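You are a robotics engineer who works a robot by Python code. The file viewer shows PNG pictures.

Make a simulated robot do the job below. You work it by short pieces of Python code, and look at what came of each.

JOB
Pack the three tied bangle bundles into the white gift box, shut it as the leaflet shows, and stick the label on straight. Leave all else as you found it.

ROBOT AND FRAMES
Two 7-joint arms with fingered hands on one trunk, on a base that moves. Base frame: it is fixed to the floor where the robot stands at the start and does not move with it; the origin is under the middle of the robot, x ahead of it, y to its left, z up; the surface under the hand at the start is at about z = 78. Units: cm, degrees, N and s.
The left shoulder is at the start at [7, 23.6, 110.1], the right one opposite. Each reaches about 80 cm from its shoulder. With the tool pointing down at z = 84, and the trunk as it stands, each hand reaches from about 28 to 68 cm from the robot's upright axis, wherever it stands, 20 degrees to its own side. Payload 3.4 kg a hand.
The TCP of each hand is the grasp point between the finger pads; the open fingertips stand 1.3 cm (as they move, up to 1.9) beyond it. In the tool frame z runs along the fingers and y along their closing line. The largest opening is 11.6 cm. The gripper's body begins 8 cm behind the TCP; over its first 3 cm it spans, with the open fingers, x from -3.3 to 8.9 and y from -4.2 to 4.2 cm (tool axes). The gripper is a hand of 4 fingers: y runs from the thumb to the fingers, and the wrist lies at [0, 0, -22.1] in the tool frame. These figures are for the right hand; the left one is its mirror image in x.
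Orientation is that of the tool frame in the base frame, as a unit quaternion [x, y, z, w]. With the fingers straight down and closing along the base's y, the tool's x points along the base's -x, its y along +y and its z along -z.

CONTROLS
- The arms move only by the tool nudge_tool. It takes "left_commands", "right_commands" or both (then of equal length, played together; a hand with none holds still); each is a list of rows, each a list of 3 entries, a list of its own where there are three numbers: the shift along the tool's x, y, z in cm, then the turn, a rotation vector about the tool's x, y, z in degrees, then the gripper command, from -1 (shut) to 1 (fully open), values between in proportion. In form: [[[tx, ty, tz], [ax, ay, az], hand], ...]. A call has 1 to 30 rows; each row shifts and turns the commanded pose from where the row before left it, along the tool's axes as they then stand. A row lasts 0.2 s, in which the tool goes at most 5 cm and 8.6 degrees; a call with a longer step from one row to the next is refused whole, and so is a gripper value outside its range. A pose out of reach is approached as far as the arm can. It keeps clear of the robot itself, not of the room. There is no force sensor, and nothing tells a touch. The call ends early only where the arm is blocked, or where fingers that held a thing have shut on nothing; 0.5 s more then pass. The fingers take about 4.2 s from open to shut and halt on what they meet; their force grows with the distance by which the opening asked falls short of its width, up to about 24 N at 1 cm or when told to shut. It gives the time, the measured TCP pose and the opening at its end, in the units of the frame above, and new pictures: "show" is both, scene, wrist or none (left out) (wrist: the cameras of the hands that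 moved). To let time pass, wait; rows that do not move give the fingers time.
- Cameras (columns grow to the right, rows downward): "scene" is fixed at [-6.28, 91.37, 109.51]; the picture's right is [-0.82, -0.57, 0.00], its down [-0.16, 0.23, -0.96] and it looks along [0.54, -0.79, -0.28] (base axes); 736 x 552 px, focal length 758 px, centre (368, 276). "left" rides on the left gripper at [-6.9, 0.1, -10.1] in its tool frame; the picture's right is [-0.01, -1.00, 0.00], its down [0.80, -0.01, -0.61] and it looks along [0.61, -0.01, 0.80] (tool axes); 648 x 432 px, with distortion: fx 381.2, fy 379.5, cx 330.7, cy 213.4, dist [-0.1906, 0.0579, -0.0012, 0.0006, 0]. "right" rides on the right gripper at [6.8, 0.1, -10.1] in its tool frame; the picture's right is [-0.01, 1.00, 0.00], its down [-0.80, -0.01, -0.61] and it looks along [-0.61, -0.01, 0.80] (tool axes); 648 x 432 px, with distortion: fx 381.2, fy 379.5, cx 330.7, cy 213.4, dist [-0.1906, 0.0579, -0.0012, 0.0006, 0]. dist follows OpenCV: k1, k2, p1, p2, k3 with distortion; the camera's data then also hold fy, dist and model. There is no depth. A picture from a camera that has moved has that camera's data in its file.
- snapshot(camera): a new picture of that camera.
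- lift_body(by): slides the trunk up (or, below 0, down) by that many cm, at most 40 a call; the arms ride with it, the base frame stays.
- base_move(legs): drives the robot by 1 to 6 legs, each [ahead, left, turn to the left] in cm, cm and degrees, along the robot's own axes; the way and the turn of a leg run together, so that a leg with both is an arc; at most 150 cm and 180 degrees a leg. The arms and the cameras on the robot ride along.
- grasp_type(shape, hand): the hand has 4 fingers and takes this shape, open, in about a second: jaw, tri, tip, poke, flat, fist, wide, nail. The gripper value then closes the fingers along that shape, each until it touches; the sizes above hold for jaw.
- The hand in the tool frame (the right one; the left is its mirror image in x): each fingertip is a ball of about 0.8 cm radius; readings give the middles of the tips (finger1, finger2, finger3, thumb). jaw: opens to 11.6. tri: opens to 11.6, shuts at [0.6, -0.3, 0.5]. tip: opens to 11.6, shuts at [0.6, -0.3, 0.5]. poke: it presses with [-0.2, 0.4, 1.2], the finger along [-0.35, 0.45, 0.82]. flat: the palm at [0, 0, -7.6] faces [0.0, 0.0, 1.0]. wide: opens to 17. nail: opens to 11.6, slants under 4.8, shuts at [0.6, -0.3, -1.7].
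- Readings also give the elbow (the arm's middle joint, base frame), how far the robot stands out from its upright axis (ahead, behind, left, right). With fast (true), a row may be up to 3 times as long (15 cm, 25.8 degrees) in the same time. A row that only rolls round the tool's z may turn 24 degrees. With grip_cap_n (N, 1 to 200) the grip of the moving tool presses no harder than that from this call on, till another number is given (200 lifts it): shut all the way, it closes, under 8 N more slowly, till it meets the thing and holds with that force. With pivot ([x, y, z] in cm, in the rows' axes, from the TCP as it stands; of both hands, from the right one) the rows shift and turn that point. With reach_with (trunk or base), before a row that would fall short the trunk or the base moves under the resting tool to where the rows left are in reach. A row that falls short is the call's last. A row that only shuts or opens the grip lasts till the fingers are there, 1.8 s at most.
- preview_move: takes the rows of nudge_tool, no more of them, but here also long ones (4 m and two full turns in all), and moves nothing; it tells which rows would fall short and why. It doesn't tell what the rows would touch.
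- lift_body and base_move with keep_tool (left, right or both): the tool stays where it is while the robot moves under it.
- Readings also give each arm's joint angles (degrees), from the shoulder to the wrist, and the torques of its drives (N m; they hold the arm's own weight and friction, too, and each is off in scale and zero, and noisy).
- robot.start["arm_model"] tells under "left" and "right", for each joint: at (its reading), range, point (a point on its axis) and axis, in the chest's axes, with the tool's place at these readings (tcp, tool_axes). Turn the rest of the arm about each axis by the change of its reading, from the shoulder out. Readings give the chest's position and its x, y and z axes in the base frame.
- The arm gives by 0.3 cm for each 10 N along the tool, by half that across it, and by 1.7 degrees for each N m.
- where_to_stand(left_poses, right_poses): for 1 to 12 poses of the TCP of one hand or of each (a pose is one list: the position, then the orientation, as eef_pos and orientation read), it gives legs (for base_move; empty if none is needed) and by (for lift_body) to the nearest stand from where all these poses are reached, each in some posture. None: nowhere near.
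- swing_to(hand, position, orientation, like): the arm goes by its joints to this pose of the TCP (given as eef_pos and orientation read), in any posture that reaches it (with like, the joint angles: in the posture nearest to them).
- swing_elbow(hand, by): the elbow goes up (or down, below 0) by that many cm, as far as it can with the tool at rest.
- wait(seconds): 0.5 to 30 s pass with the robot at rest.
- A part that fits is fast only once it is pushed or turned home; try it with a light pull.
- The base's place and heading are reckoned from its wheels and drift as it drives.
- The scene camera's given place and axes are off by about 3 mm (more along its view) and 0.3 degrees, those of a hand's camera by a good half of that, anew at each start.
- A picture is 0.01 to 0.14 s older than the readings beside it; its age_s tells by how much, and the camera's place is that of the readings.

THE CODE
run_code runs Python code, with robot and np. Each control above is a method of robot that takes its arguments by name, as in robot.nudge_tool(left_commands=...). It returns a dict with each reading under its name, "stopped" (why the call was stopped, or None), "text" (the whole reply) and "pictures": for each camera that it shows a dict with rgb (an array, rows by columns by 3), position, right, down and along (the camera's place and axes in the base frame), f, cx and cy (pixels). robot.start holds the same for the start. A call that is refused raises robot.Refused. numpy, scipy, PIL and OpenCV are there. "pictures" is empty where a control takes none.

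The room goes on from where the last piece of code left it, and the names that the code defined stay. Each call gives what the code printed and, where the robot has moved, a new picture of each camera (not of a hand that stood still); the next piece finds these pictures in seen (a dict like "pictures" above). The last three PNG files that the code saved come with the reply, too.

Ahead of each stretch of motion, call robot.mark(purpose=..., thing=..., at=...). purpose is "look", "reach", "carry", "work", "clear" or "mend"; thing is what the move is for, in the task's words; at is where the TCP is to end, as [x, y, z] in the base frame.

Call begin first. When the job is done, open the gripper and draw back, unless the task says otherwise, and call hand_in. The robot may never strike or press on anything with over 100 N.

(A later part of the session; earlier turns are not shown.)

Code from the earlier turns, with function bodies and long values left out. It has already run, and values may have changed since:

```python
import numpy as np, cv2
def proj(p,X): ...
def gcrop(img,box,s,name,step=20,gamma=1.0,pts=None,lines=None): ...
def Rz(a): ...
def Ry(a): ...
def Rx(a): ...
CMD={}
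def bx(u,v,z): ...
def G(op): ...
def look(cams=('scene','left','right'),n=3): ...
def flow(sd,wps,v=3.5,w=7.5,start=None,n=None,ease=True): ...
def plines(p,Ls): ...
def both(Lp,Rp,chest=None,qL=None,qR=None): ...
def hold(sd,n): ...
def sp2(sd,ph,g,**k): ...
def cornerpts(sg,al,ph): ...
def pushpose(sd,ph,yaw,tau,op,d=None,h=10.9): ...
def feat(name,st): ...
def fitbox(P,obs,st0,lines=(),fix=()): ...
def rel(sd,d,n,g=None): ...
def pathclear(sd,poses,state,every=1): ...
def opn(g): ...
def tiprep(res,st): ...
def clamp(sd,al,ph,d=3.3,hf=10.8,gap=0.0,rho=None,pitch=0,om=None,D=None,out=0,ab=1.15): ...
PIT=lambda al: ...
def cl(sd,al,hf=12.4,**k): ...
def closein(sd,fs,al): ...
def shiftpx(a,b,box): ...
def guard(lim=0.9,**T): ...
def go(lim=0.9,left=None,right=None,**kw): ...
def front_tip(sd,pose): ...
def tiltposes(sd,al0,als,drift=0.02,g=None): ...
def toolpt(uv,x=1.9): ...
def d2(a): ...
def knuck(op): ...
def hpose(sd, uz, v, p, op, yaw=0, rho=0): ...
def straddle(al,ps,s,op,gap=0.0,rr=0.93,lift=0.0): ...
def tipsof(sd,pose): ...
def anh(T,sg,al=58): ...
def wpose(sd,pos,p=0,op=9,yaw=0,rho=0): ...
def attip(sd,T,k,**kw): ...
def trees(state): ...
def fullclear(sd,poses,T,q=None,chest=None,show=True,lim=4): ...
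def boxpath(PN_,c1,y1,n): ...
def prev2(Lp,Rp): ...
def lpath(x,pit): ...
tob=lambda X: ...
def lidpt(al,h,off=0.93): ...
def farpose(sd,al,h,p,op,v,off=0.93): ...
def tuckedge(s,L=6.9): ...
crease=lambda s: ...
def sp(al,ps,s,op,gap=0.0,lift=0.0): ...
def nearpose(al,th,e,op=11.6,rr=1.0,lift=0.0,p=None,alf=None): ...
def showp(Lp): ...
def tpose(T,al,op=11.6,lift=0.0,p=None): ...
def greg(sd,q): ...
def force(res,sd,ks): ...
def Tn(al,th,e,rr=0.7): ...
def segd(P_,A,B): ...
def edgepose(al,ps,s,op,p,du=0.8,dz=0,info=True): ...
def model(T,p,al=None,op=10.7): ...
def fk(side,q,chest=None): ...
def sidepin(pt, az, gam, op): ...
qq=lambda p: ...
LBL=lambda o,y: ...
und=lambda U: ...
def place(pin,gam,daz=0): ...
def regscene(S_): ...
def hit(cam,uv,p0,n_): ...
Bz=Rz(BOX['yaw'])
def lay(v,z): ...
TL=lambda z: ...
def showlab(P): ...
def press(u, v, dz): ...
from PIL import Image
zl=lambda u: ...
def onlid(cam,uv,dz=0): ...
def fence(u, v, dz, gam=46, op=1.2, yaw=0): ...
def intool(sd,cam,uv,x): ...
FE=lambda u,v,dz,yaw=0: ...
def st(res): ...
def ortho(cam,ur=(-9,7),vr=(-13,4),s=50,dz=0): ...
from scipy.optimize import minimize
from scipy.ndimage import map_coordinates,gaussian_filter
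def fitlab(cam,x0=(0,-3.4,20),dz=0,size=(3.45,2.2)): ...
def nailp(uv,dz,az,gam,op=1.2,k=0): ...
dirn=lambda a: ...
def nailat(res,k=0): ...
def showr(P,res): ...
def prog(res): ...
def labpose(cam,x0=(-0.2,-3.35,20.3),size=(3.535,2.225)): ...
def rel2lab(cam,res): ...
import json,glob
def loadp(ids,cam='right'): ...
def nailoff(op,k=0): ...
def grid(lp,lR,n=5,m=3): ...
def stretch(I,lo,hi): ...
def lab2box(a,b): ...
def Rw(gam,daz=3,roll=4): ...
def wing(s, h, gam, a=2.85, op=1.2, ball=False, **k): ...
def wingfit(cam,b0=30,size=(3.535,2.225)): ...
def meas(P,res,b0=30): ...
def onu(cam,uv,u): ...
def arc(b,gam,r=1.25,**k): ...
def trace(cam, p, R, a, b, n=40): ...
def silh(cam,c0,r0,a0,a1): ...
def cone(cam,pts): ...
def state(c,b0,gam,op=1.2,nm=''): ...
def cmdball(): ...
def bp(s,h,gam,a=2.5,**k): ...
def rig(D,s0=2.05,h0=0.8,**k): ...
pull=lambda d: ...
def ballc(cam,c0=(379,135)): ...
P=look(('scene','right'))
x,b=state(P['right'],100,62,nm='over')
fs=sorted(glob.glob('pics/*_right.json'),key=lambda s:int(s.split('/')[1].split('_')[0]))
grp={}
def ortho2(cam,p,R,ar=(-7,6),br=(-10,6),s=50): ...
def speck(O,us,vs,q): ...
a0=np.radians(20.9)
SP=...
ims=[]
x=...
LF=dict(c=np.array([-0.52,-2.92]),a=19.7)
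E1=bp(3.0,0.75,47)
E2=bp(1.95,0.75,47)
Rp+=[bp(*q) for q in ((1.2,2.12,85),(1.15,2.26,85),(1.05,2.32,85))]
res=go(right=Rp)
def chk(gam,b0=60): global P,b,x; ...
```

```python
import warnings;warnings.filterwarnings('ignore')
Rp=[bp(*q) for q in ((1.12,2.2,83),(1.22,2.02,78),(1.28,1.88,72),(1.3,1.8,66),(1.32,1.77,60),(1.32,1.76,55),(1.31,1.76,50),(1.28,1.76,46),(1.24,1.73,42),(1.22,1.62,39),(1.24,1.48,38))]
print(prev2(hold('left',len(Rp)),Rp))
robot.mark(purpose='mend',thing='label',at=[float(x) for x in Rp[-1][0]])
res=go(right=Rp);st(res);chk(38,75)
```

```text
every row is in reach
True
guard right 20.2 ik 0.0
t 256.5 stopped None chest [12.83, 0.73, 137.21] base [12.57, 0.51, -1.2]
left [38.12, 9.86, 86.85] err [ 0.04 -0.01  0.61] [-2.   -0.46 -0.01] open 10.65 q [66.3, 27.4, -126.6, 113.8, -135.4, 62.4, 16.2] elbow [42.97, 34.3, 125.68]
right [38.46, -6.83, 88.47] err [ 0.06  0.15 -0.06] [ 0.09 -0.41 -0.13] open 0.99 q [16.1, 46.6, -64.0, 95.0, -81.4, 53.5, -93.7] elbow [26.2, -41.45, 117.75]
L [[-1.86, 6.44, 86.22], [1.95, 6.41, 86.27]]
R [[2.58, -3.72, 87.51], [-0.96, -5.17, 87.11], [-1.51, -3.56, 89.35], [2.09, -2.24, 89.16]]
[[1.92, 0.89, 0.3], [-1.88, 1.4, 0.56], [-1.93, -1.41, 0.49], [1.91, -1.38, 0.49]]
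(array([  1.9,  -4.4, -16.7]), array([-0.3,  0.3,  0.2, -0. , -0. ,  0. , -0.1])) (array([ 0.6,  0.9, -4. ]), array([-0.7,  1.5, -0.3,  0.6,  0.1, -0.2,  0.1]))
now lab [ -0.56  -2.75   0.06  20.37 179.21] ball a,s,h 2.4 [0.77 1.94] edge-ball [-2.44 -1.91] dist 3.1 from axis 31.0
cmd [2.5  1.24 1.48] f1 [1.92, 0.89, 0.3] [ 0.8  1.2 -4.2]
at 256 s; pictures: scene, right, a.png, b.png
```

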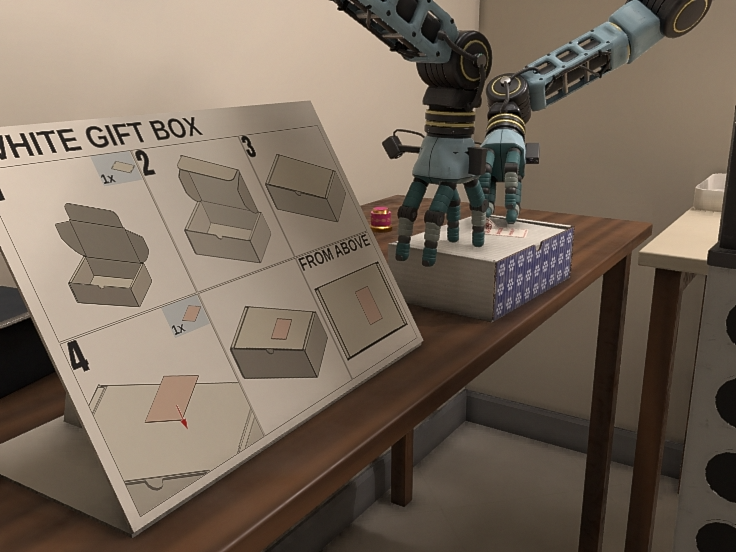

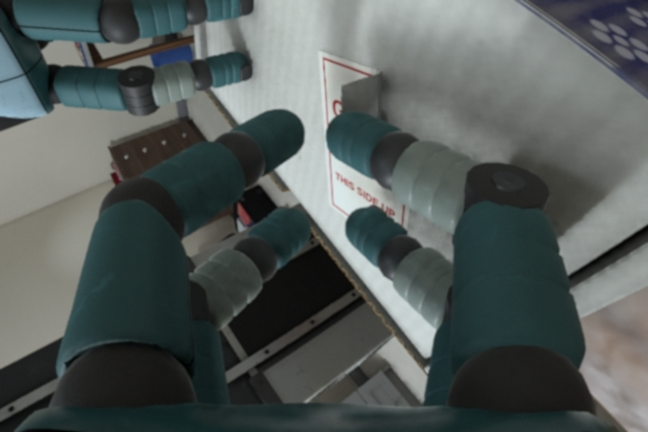

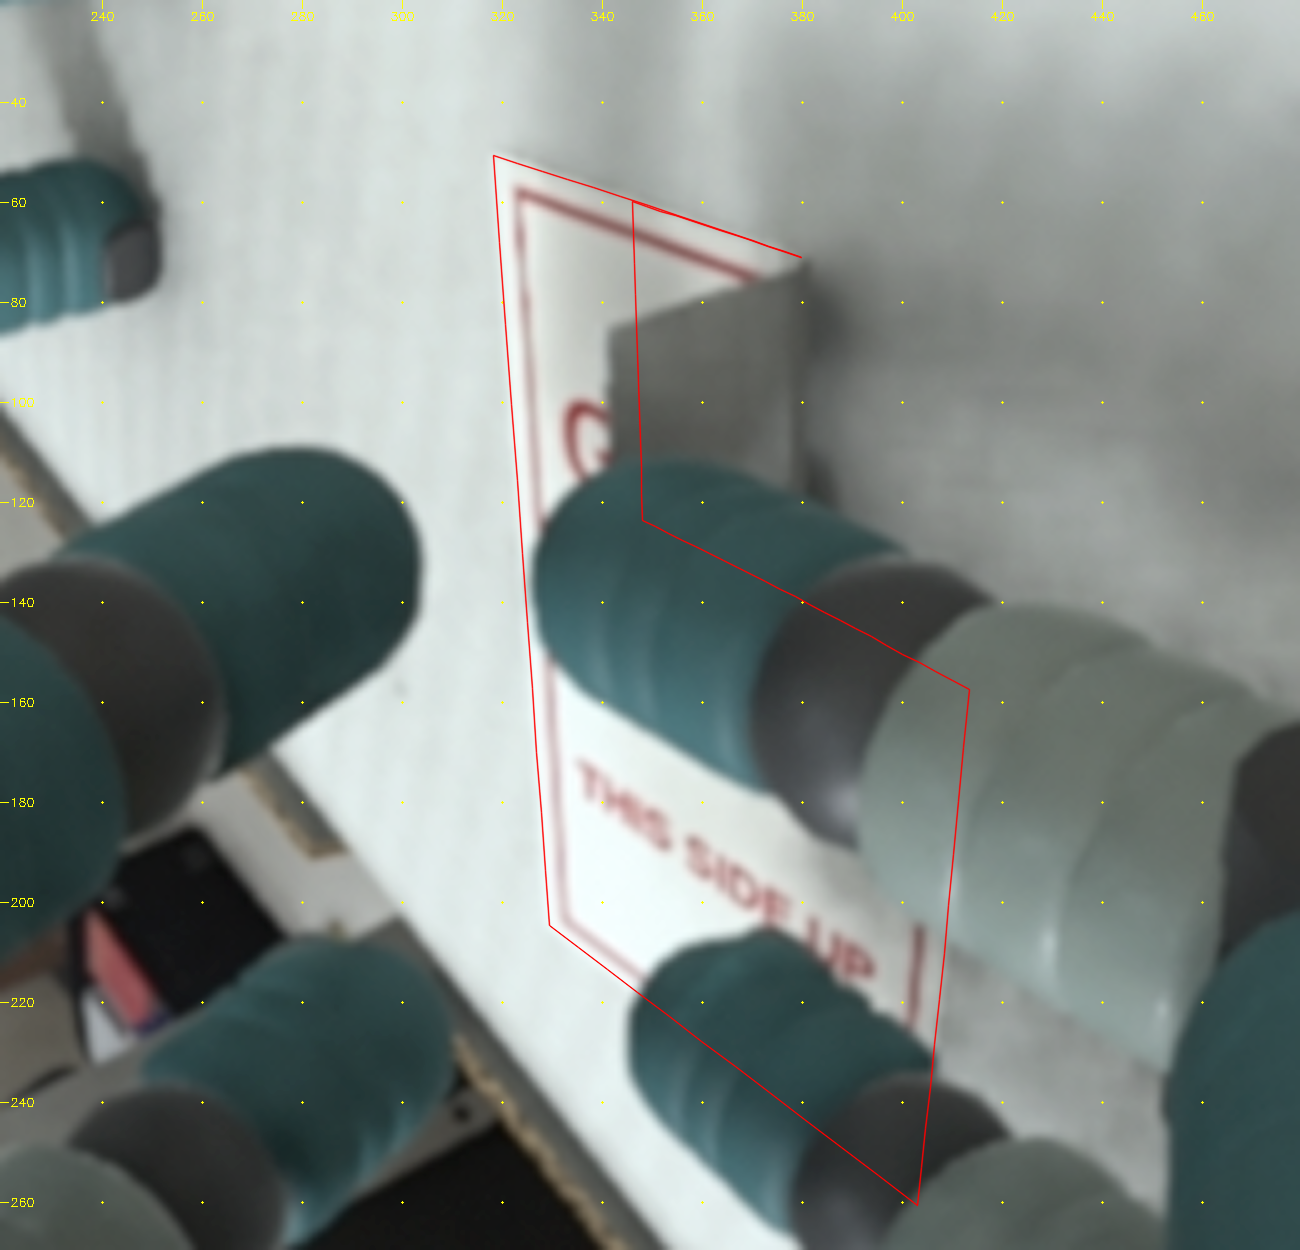

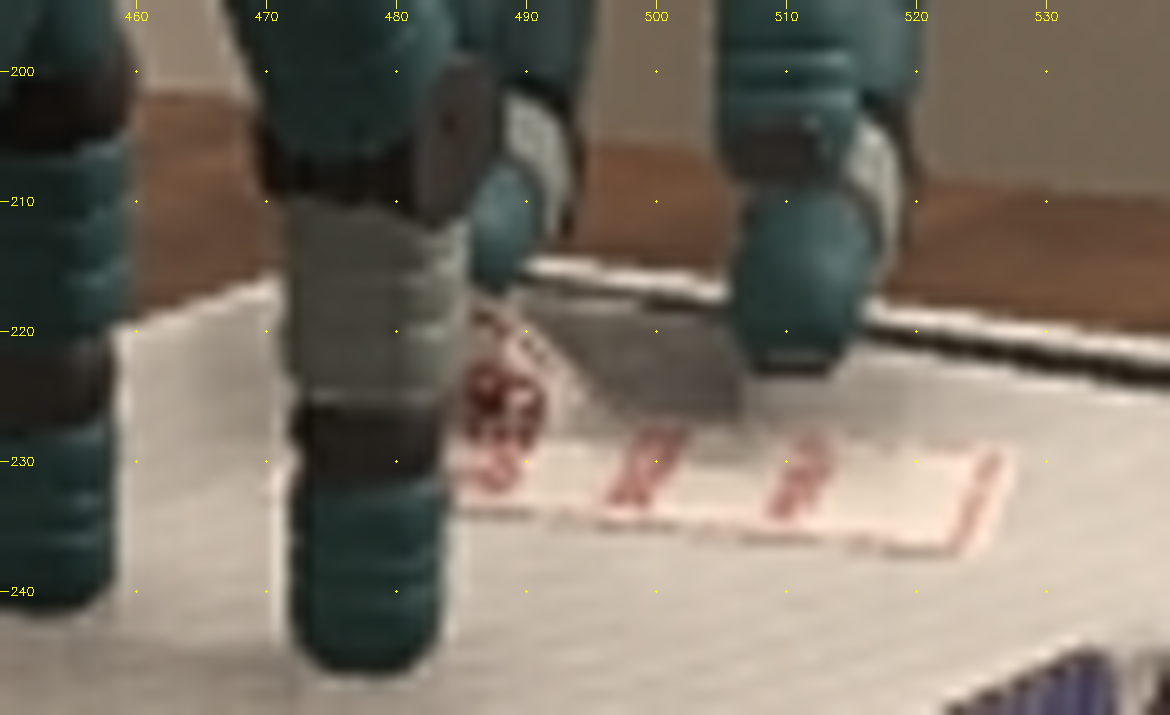

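```python
def flatfit(cam,size=(3.535,2.225)):
    I=cam['rgb'].astype(float);red=np.clip((I[...,0]-(I[...,1]+I[...,2])/2)/(I.mean(2)+20),0,None)
    t=np.linspace(-1,1,120);o=np.ones(120);q=np.vstack([np.c_[t,o],np.c_[t,-o],np.c_[o,t],np.c_[-o,t]])*size
    q=q[~((q[:,1]<-0.6)&(q[:,0]>0.3))];q=np.c_[q,np.zeros(len(q))]
    def pose(x): return bx(x[0],x[1],zl(x[0])+x[2]),Bz@Ry(-1.2)@Rz(x[3])
    x=np.array([*LF['c'],0.05,LF['a']],float)
    for sg in (3,1.5,0.8):
        r=gaussian_filter(red,sg)
        def c(x):
            p,R=pose(x);uv=proj(cam,p+q@R.T);return -map_coordinates(r,[uv[:,1],uv[:,0]],order=3,prefilter=False).mean()+(2 if sg>1 else 0.1)*(x[2]-0.05)**2
        for it in range(2): x=minimize(c,x,method='Nelder-Mead',options=dict(initial_simplex=np.vstack([x,x+np.diag([.05,.05,.05,.5])]),xatol=1e-3,fatol=1e-8)).x
    return x,*pose(x)
def corner(cam,uv):
    x,p,R=flatfit(cam);bs=np.arange(0,140,0.5);X=np.array([p+R@[3.78,-0.833-1.667*np.cos(np.radians(b)),1.667*np.sin(np.radians(b))] for b in bs]);e=np.linalg.norm(proj(cam,X)-uv,axis=1);k=e.argmin()
    T=(ballc(cam)-p)@R;b=np.array([-0.833-T[1],T[2]]);d=dirn(bs[k])
    print(x.round(2),'beta',bs[k],'err',e[k].round(1),'ball',T[0].round(2),b.round(2),'along',(b@d).round(2),'off',(b@[d[1],-d[0]]).round(2),'edge-ball',(1.667*d-b).round(2))
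corner(P['right'],(341.5,85.5))
```

```text
[-0.55 -2.77  0.07 20.15] beta 87.5 err 0.3 ball 2.4 [0.75 1.93] along 1.96 off 0.66 edge-ball [-0.67 -0.26]
at 256 s; pictures: none, as the robot has not moved
```

```python
Rp=[bp(*q) for q in ((1.22,1.3,40),(1.18,1.1,43),(1.15,0.98,47),(1.13,0.95,53),(1.11,0.95,60),(1.09,0.98,67),(1.07,1.02,74),(1.05,1.05,79),(1.05,1.05,81))]
robot.mark(purpose='mend',thing='label',at=[float(x) for x in Rp[-1][0]])
res=go(right=Rp);st(res);chk(81,80)
```

```text
guard right 20.1 ik 0.0
t 258.9 stopped None chest [12.9, 0.55, 137.26] base [12.57, 0.5, -1.2]
left [38.24, 9.78, 86.94] err [ 0.16 -0.09  0.7 ] [-2.23 -0.34 -0.12] open 10.63 q [66.4, 27.4, -126.6, 113.8, -135.3, 62.3, 16.1] elbow [42.97, 34.3, 125.68]
right [38.03, -6.01, 87.42] err [-0.    0.01  0.02] [ 0.25 -0.44 -0.23] open 1.11 q [26.7, 35.5, -80.0, 110.7, -140.1, 75.8, -36.5] elbow [29.95, -37.0, 116.24]
L [[-1.75, 6.36, 86.34], [2.06, 6.32, 86.38]]
R [[2.51, -3.98, 86.63], [-1.07, -5.15, 86.73], [-2.07, -2.57, 87.23], [1.54, -1.26, 87.06]]
[[1.89, 1.54, 0.49], [-1.88, 1.4, 0.56], [-1.93, -1.41, 0.49], [1.91, -1.38, 0.49]]
(array([  1.1,  -2.4, -15.9]), array([-0.1,  0.8,  0.3, -0.2,  0.1, -0.1, -0.2])) (array([ 0.6,  0. , -2.4]), array([-0.7,  1.4, -0.1,  0.7, -0.1, -0.1,  0.1]))
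now lab [ -0.56  -3.03   0.12  19.6  119.36] ball a,s,h 2.54 [0.93 0.96] edge-ball [-1.75  0.5 ] dist 1.82 from axis -66.0
cmd [2.5  1.05 1.05] f1 [1.89, 1.54, 0.49] [ 0.8  0.2 -2.6]
at 259 s; pictures: scene, right, a.png, b.png
```

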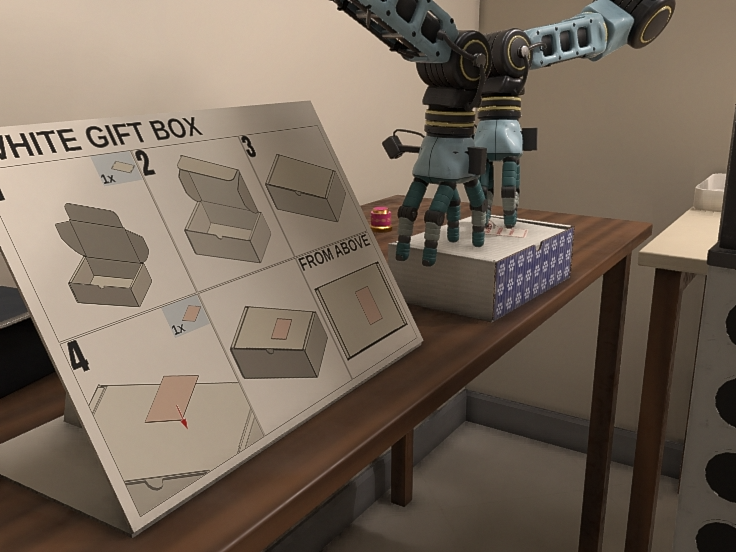

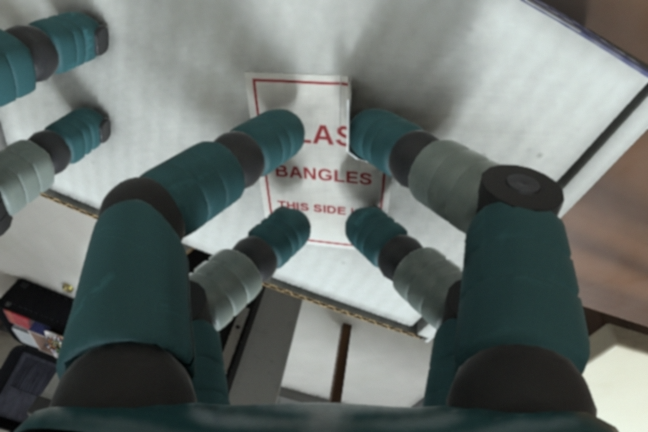

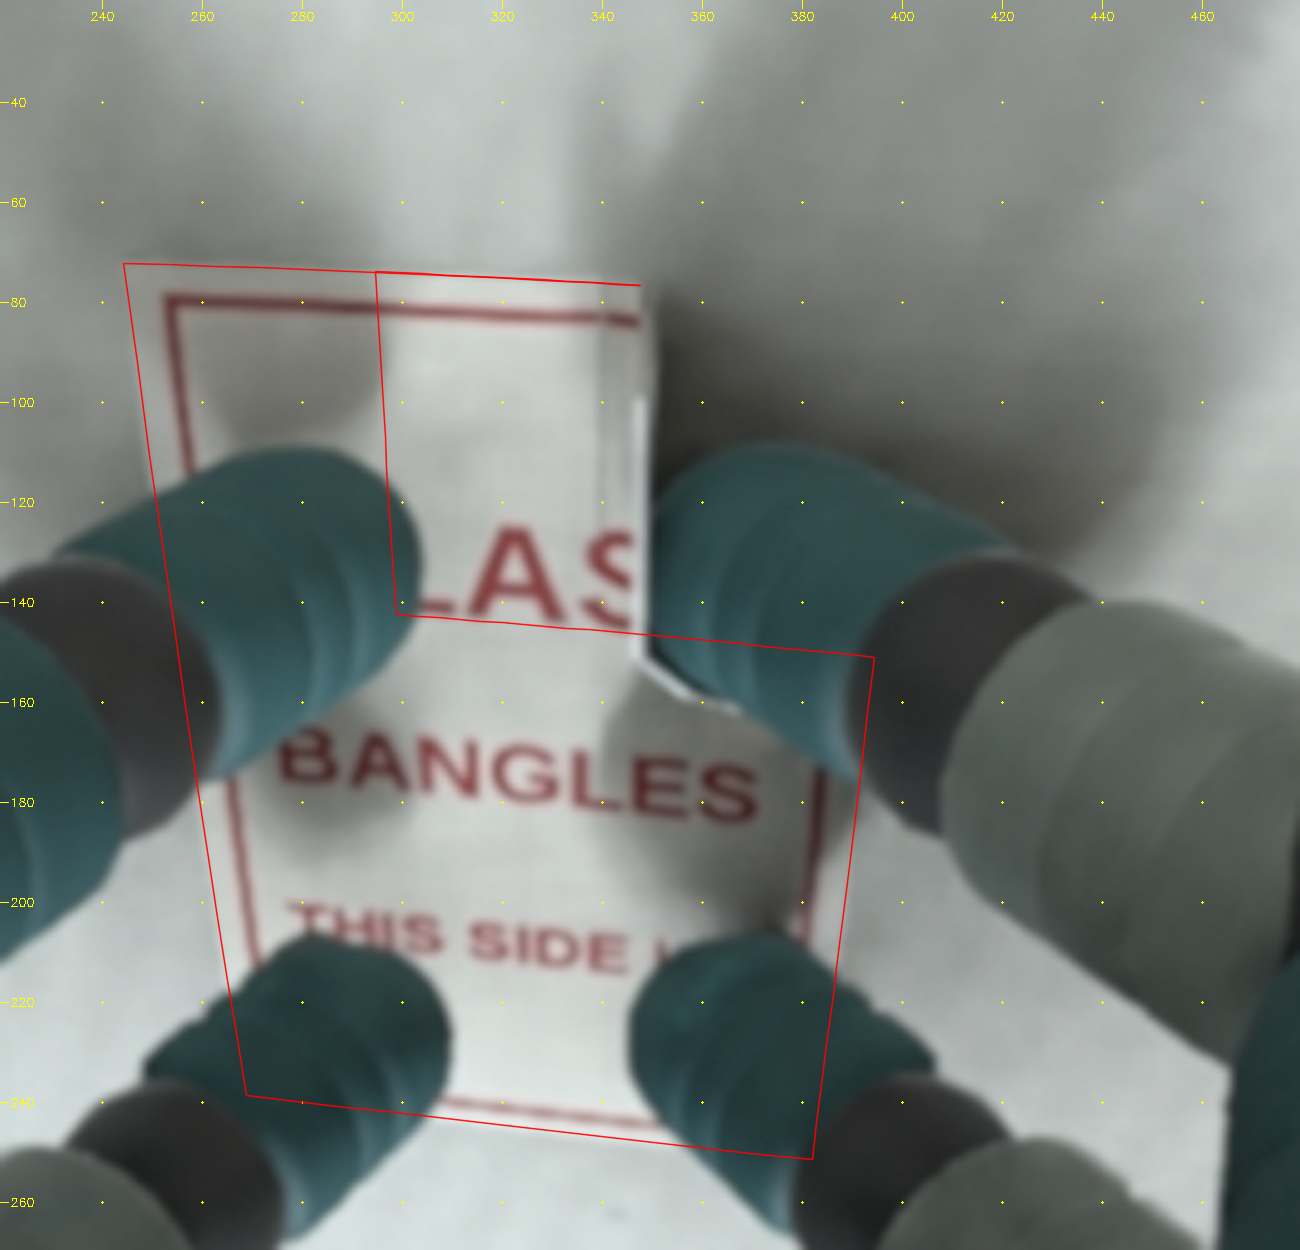

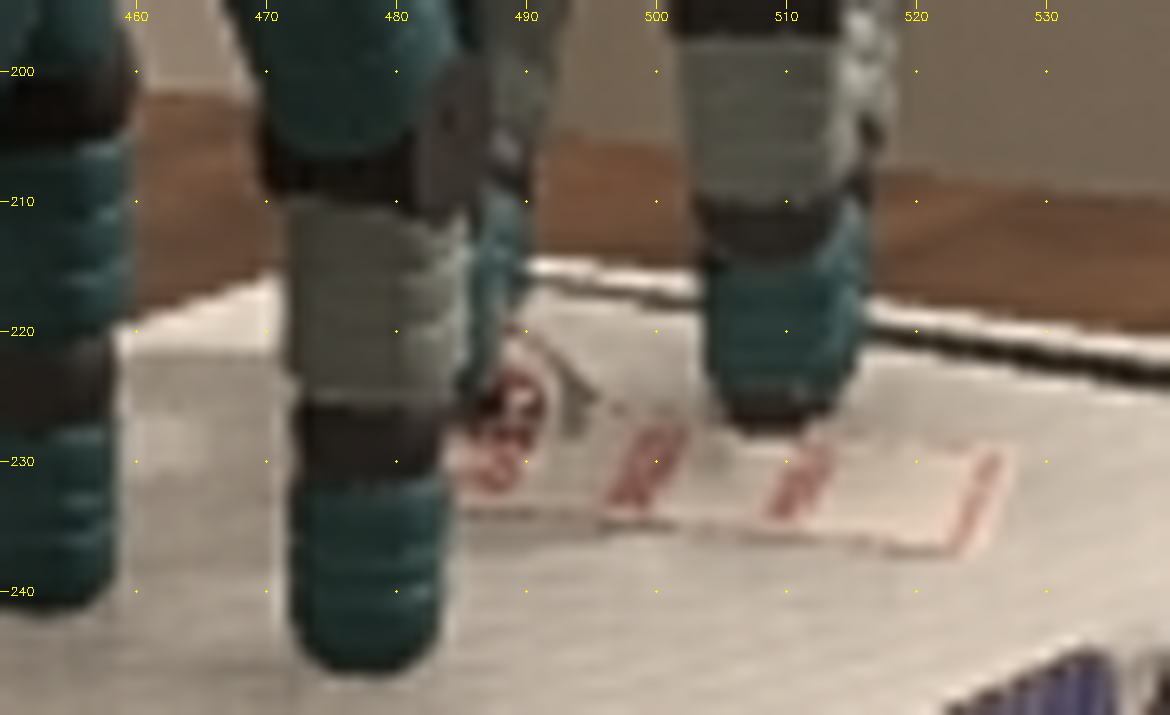

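```python
Rg=Rw(81,daz=1);PIN=np.array([1.9,0,0.5])
p_b=CMD['right'][0]+Rg@np.array([1.9,1.4,0.5]);pin0=p_b-Rg[:,1]*0.8
Rp=[(p_b-Rg@np.array([1.9,0.8+o/2,0.5]),Rg,G(o)) for o in (0.7,0.2)]+[(pin0-Rg@PIN,Rg,-1.0)]*2
ea=Bz@np.r_[dirn(LF['a']),0];eb=Bz@np.r_[dirn(LF['a']+90),0];ez=np.array([0,0,1.])
pp=lambda da,dh,db=0,R=None:(pin0+ea*da+eb*db+ez*dh-(Rg if R is None else R)@PIN,Rg if R is None else R,-1.0)
Rp+=[pp(-0.1,0.15,-0.02),pp(-0.25,0.4,-0.06),pp(-0.4,0.65,-0.1),pp(-0.45,0.8,-0.12)]
robot.mark(purpose='mend',thing='label',at=[float(x) for x in Rp[-1][0]])
res=go(right=Rp,grip_cap_n=24);st(res)
def view():
    global P
    P=look();gcrop(P['right']['rgb'],(200,20,460,290),5,'a.png',step=20,gamma=0.9);gcrop(P['scene']['rgb'],(450,170,550,250),12,'b.png',step=10)
view()
```

```text
guard right 21.0 ik 0.0
t 261.8 stopped None chest [13.06, 0.53, 137.21] base [12.57, 0.5, -1.2]
left [38.22, 9.71, 86.94] err [ 0.14 -0.16  0.7 ] [-2.57 -0.22 -0.35] open 10.79 q [66.5, 27.6, -126.6, 114.2, -135.4, 62.1, 15.9] elbow [43.16, 34.48, 125.7]
right [37.82, -6.81, 87.66] err [-0.02  0.03 -0.45] [ 0.05  0.09 -0.07] open 0.0 q [26.7, 37.2, -79.8, 112.2, -139.4, 76.1, -36.7] elbow [29.47, -37.6, 116.36]
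L [[-1.8, 6.3, 86.38], [1.95, 6.12, 86.48]]
R [[2.0, -3.95, 87.08], [-1.61, -5.1, 87.21], [-1.9, -4.27, 87.54], [1.63, -3.02, 87.34]]
[[1.88, 0.63, 0.39], [-1.91, 0.45, 0.49], [-1.9, -0.47, 0.29], [1.85, -0.4, 0.29]]
(array([  2.4,  -2.6, -17.8]), array([ 0.1, -0.2,  0.4, -0.4,  0.2,  0. , -0.2])) (array([ 0.1, -0.6,  7. ]), array([-1.1,  1.4, -0. ,  0.8, -0.2, -0.1,  0.1]))
at 262 s; pictures: scene, right, a.png, b.png
```

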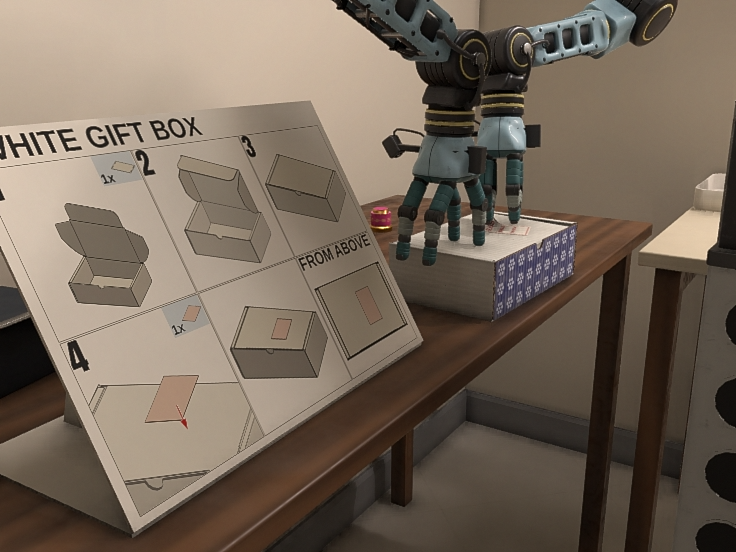

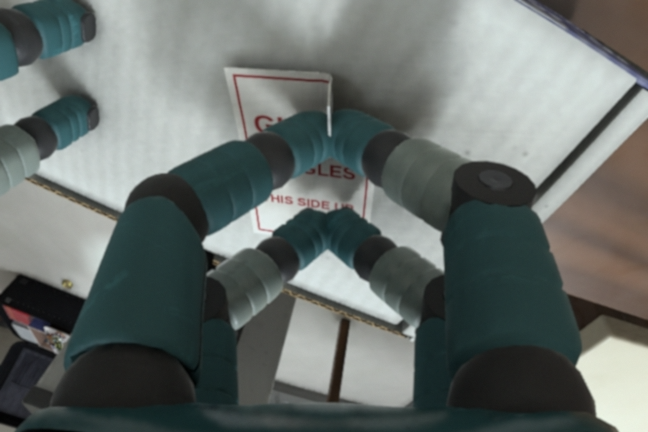

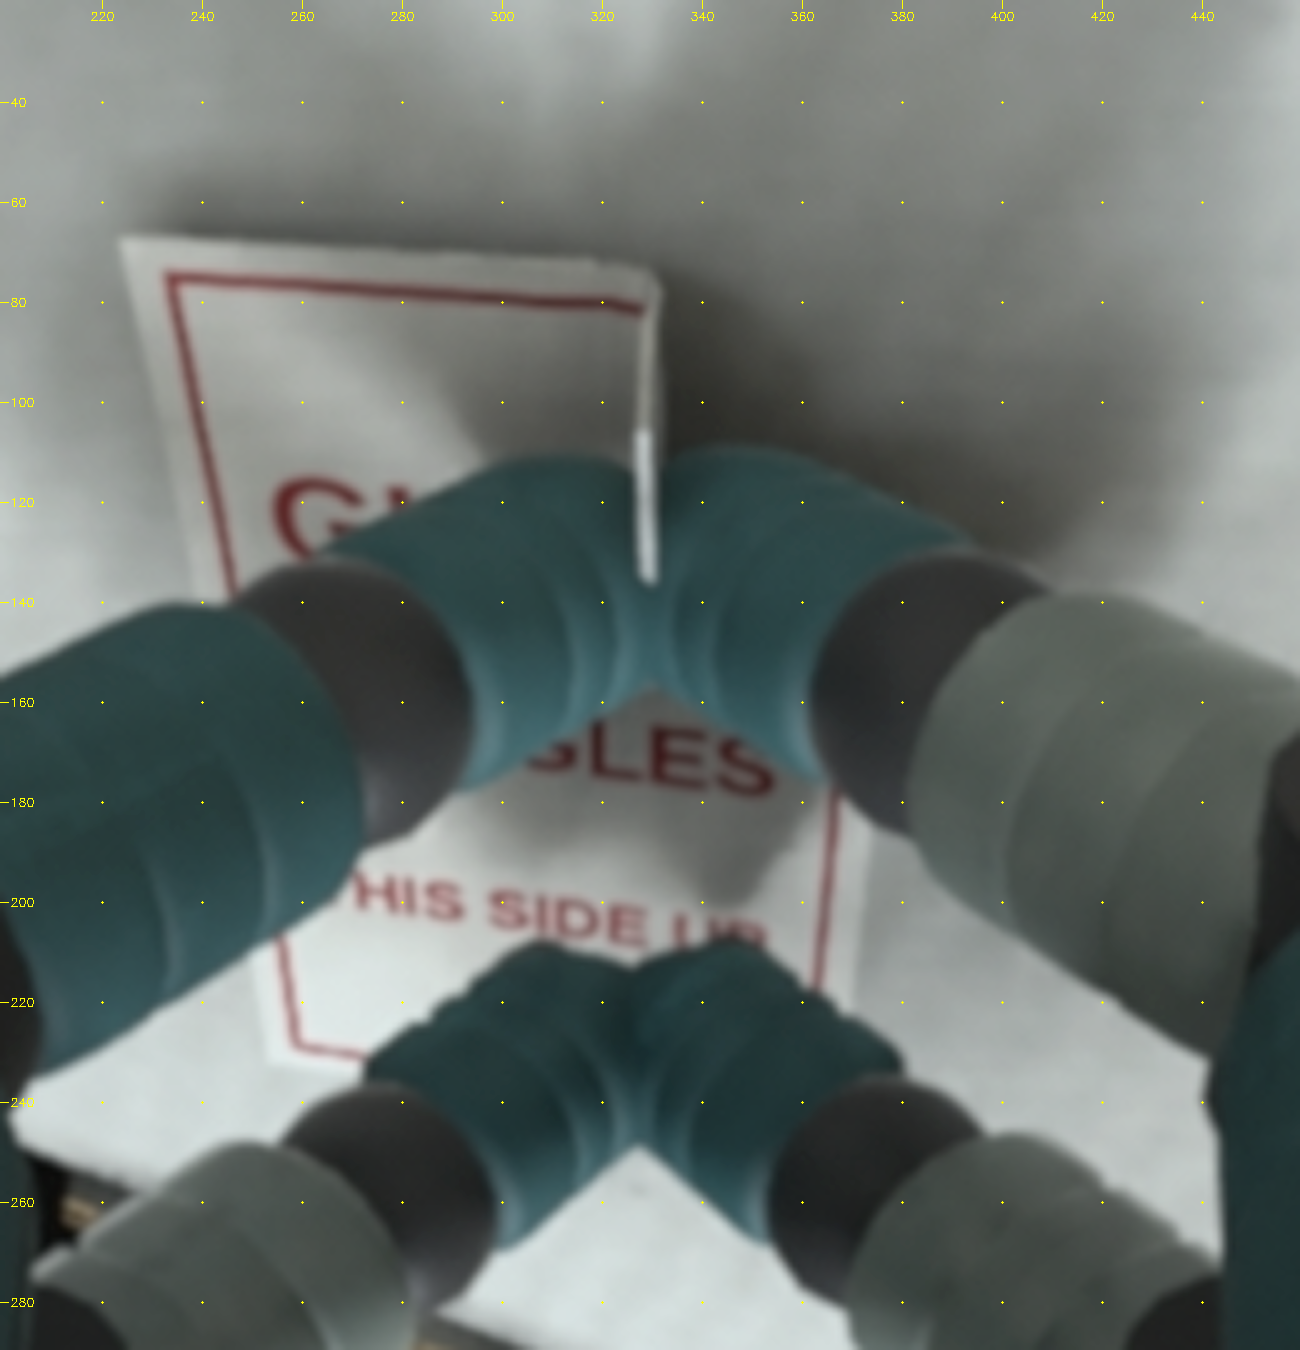

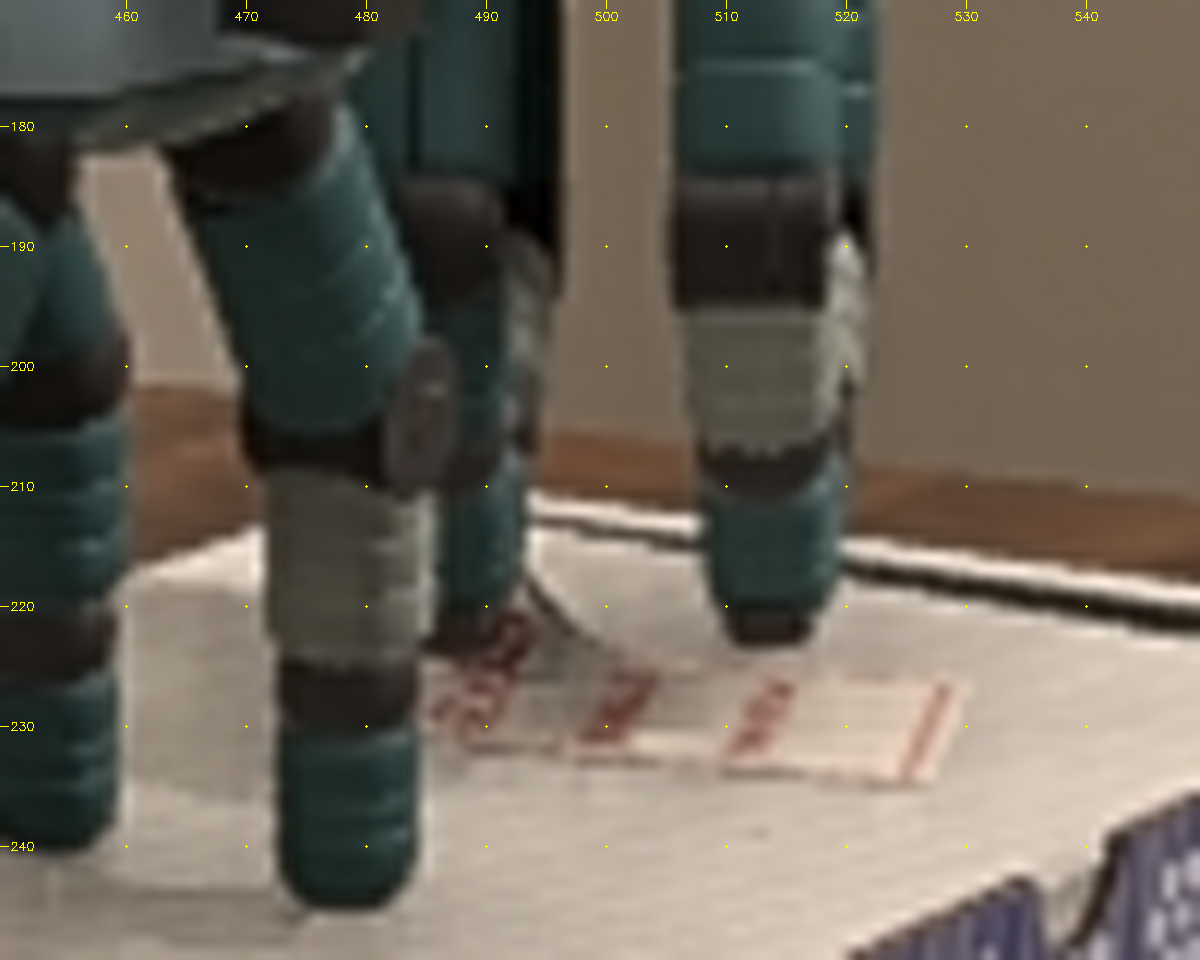

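```python
def press2(u,v,dz,lean=0,yaw=0,op=10.7):
    R=Bz@Ry(-1.2)@Rz(yaw)@Rx(3.5-lean)@wpose('left',(0,0,0),yaw=-90)[1];q=(np.zeros(3),R,G(op));T=tipsof('left',q);k=np.argsort(T[:,1])[:2]
    return bx(u,v,86.37+0.021*u+dz)-T[k].mean(0),R,G(op)
cur=(CMD['right'][0],CMD['right'][1],-1.0)
for v,lean,yaw in ((6.5,0,0),(3,0,0),(2,8,0),(2,14,0),(1.6,14,10),(1.6,18,15)):
    q=press2(-0.3,v,-1.0,lean,yaw);print(v,lean,yaw,tob(tipsof('left',q)).round(1).tolist())
    both([q]*3,[cur,pp(-1.4,2.3,-0.3),pp(-3,7,-0.8)])
    try: guard(0.9,left=[q])
    except Exception as e: print(e)
x,p,R=flatfit(P['right']);print(x.round(2))
Image.fromarray(P['left']['rgb']).save('c.png')
```

```text
6.5 0 0 [[-2.2, 18.8, 86.1], [1.6, 18.8, 86.2], [1.6, 6.5, 85.4], [-2.2, 6.5, 85.3]]
hand-hand [5.3 6.3 8.7]
guard left 4.8 ik 0.0
3 0 0 [[-2.2, 15.3, 86.1], [1.6, 15.3, 86.2], [1.6, 3.0, 85.4], [-2.2, 3.0, 85.3]]
hand-hand [2.  3.4 5.3]
guard left 8.2 ik 0.0
2 8 0 [[-2.2, 14.3, 84.4], [1.6, 14.3, 84.4], [1.6, 2.0, 85.4], [-2.2, 2.0, 85.3]]
hand-hand [1.8 3.2 5.9]
guard left 9.1 ik 0.0
2 14 0 [[-2.2, 14.1, 83.1], [1.6, 14.1, 83.2], [1.6, 2.0, 85.4], [-2.2, 2.0, 85.3]]
hand-hand [2.3 3.7 7. ]
guard left 9.0 ik 0.0
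1.6 14 10 [[-4.2, 13.2, 83.0], [-0.5, 13.8, 83.1], [1.6, 1.9, 85.4], [-2.2, 1.3, 85.3]]
hand-hand [2.2 3.5 6.4]
guard left 9.3 ik 0.0
1.6 18 15 [[-5.2, 12.6, 82.2], [-1.5, 13.6, 82.3], [1.5, 2.1, 85.4], [-2.1, 1.1, 85.3]]
hand-hand [2.6 3.8 6.6]
guard left 9.3 ik 0.0
[-0.96 -3.06  0.24 19.33]
at 262 s; pictures: c.png
```

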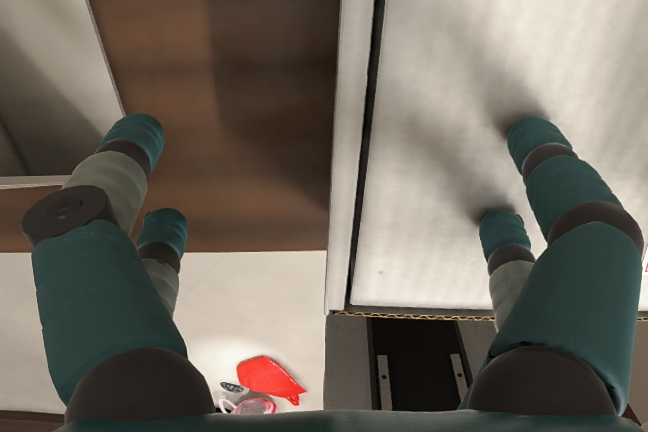

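```python
H4=press2(-0.6,2.4,-1.05,6)
Lp=hold('left',2)+[press(0,6.5,-0.2)]+flow('left',[press2(0,6.3,0.5,0),press2(-0.6,2.6,0.5,6),press2(-0.6,2.4,-0.4,6),H4],start=press(0,6.5,-0.2),n=8)
Rp=[pp(-0.45,0.45,-0.1),pp(-0.45,0.22,-0.1)];Rp+=[Rp[-1]]*(len(Lp)-2)
Rp+=[pp(-0.5,0.45,-0.12),pp(-0.6,0.75,-0.15),pp(-0.7,1.0,-0.18)];Lp+=[H4]*3
print(np.array([tob(tipsof('left',q))[[0,2],1:].ravel() for q in Lp]).round(1));print(prev2(Lp,Rp));both(Lp,Rp)
```

```text
[[18.8 86.1  6.5 85.4]
 [18.8 86.1  6.5 85.4]
 [18.8 86.9  6.5 86.2]
 [18.7 87.4  6.4 86.7]
 [18.3 87.5  6.1 87. ]
 [17.4 87.3  5.1 87.1]
 [16.2 86.9  3.9 87.1]
 [15.2 86.5  2.9 87. ]
 [14.8 85.9  2.5 86.5]
 [14.7 85.1  2.4 85.7]
 [14.7 84.7  2.4 85.3]
 [14.7 84.7  2.4 85.3]
 [14.7 84.7  2.4 85.3]
 [14.7 84.7  2.4 85.3]]
every row is in reach
True
hand-hand [5.2 5.2 5.1 5.  4.7 3.9 2.8 1.9 1.5 1.6 1.7 1.8 2.  2.2]
at 262 s; pictures: scene
```

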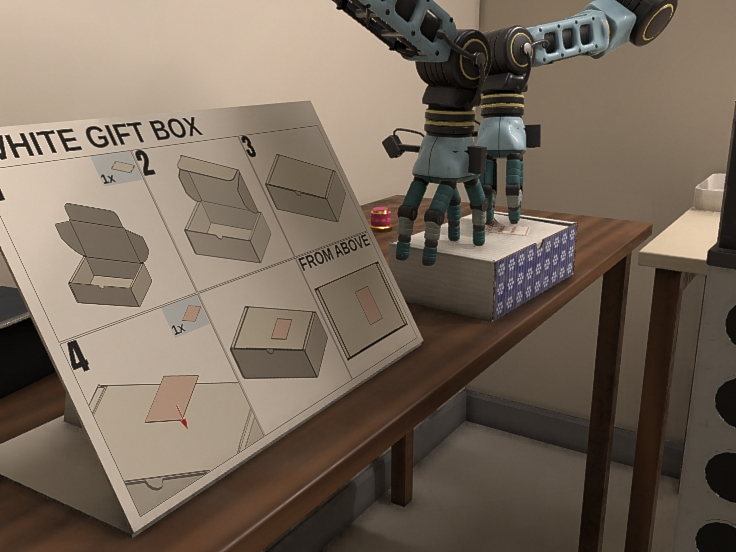

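```python
robot.mark(purpose='mend',thing='label',at=[float(x) for x in Rp[-1][0]])
res=go(left=Lp,right=Rp);st(res);view()
```

```text
guard left 4.8 ik 0.0
guard right 21.5 ik 0.0
t 265.2 stopped None chest [13.06, 0.58, 137.22] base [12.57, 0.5, -1.2]
left [37.42, 5.88, 86.14] err [0.01 0.04 0.6 ] [-1.96 -0.18  0.19] open 10.67 q [62.8, 24.6, -124.1, 111.1, -137.9, 58.7, 17.5] elbow [42.36, 32.96, 124.05]
right [37.65, -6.94, 88.31] err [ 0.03  0.04 -0.  ] [ 0.19 -0.11 -0.21] open 0.0 q [26.8, 38.0, -79.7, 114.0, -139.5, 76.7, -36.0] elbow [29.97, -38.12, 116.71]
L [[-2.41, 2.34, 86.01], [1.31, 2.4, 86.27]]
R [[1.84, -4.09, 87.74], [-1.74, -5.31, 87.95], [-2.06, -4.4, 88.18], [1.47, -3.15, 88.0]]
[[1.88, 0.63, 0.39], [-1.9, 0.52, 0.38], [-1.9, -0.47, 0.29], [1.85, -0.4, 0.29]]
(array([ -0.5,  -5.2, -14.9]), array([-0.6,  0.2,  0.3, -0. , -0. ,  0.1, -0.1])) (array([ 0.7,  0.9, -4.1]), array([-0.1,  1.4, -0.2,  0.5, -0.1, -0.1,  0.1]))
at 265 s; pictures: scene, right, left, a.png, b.png
```

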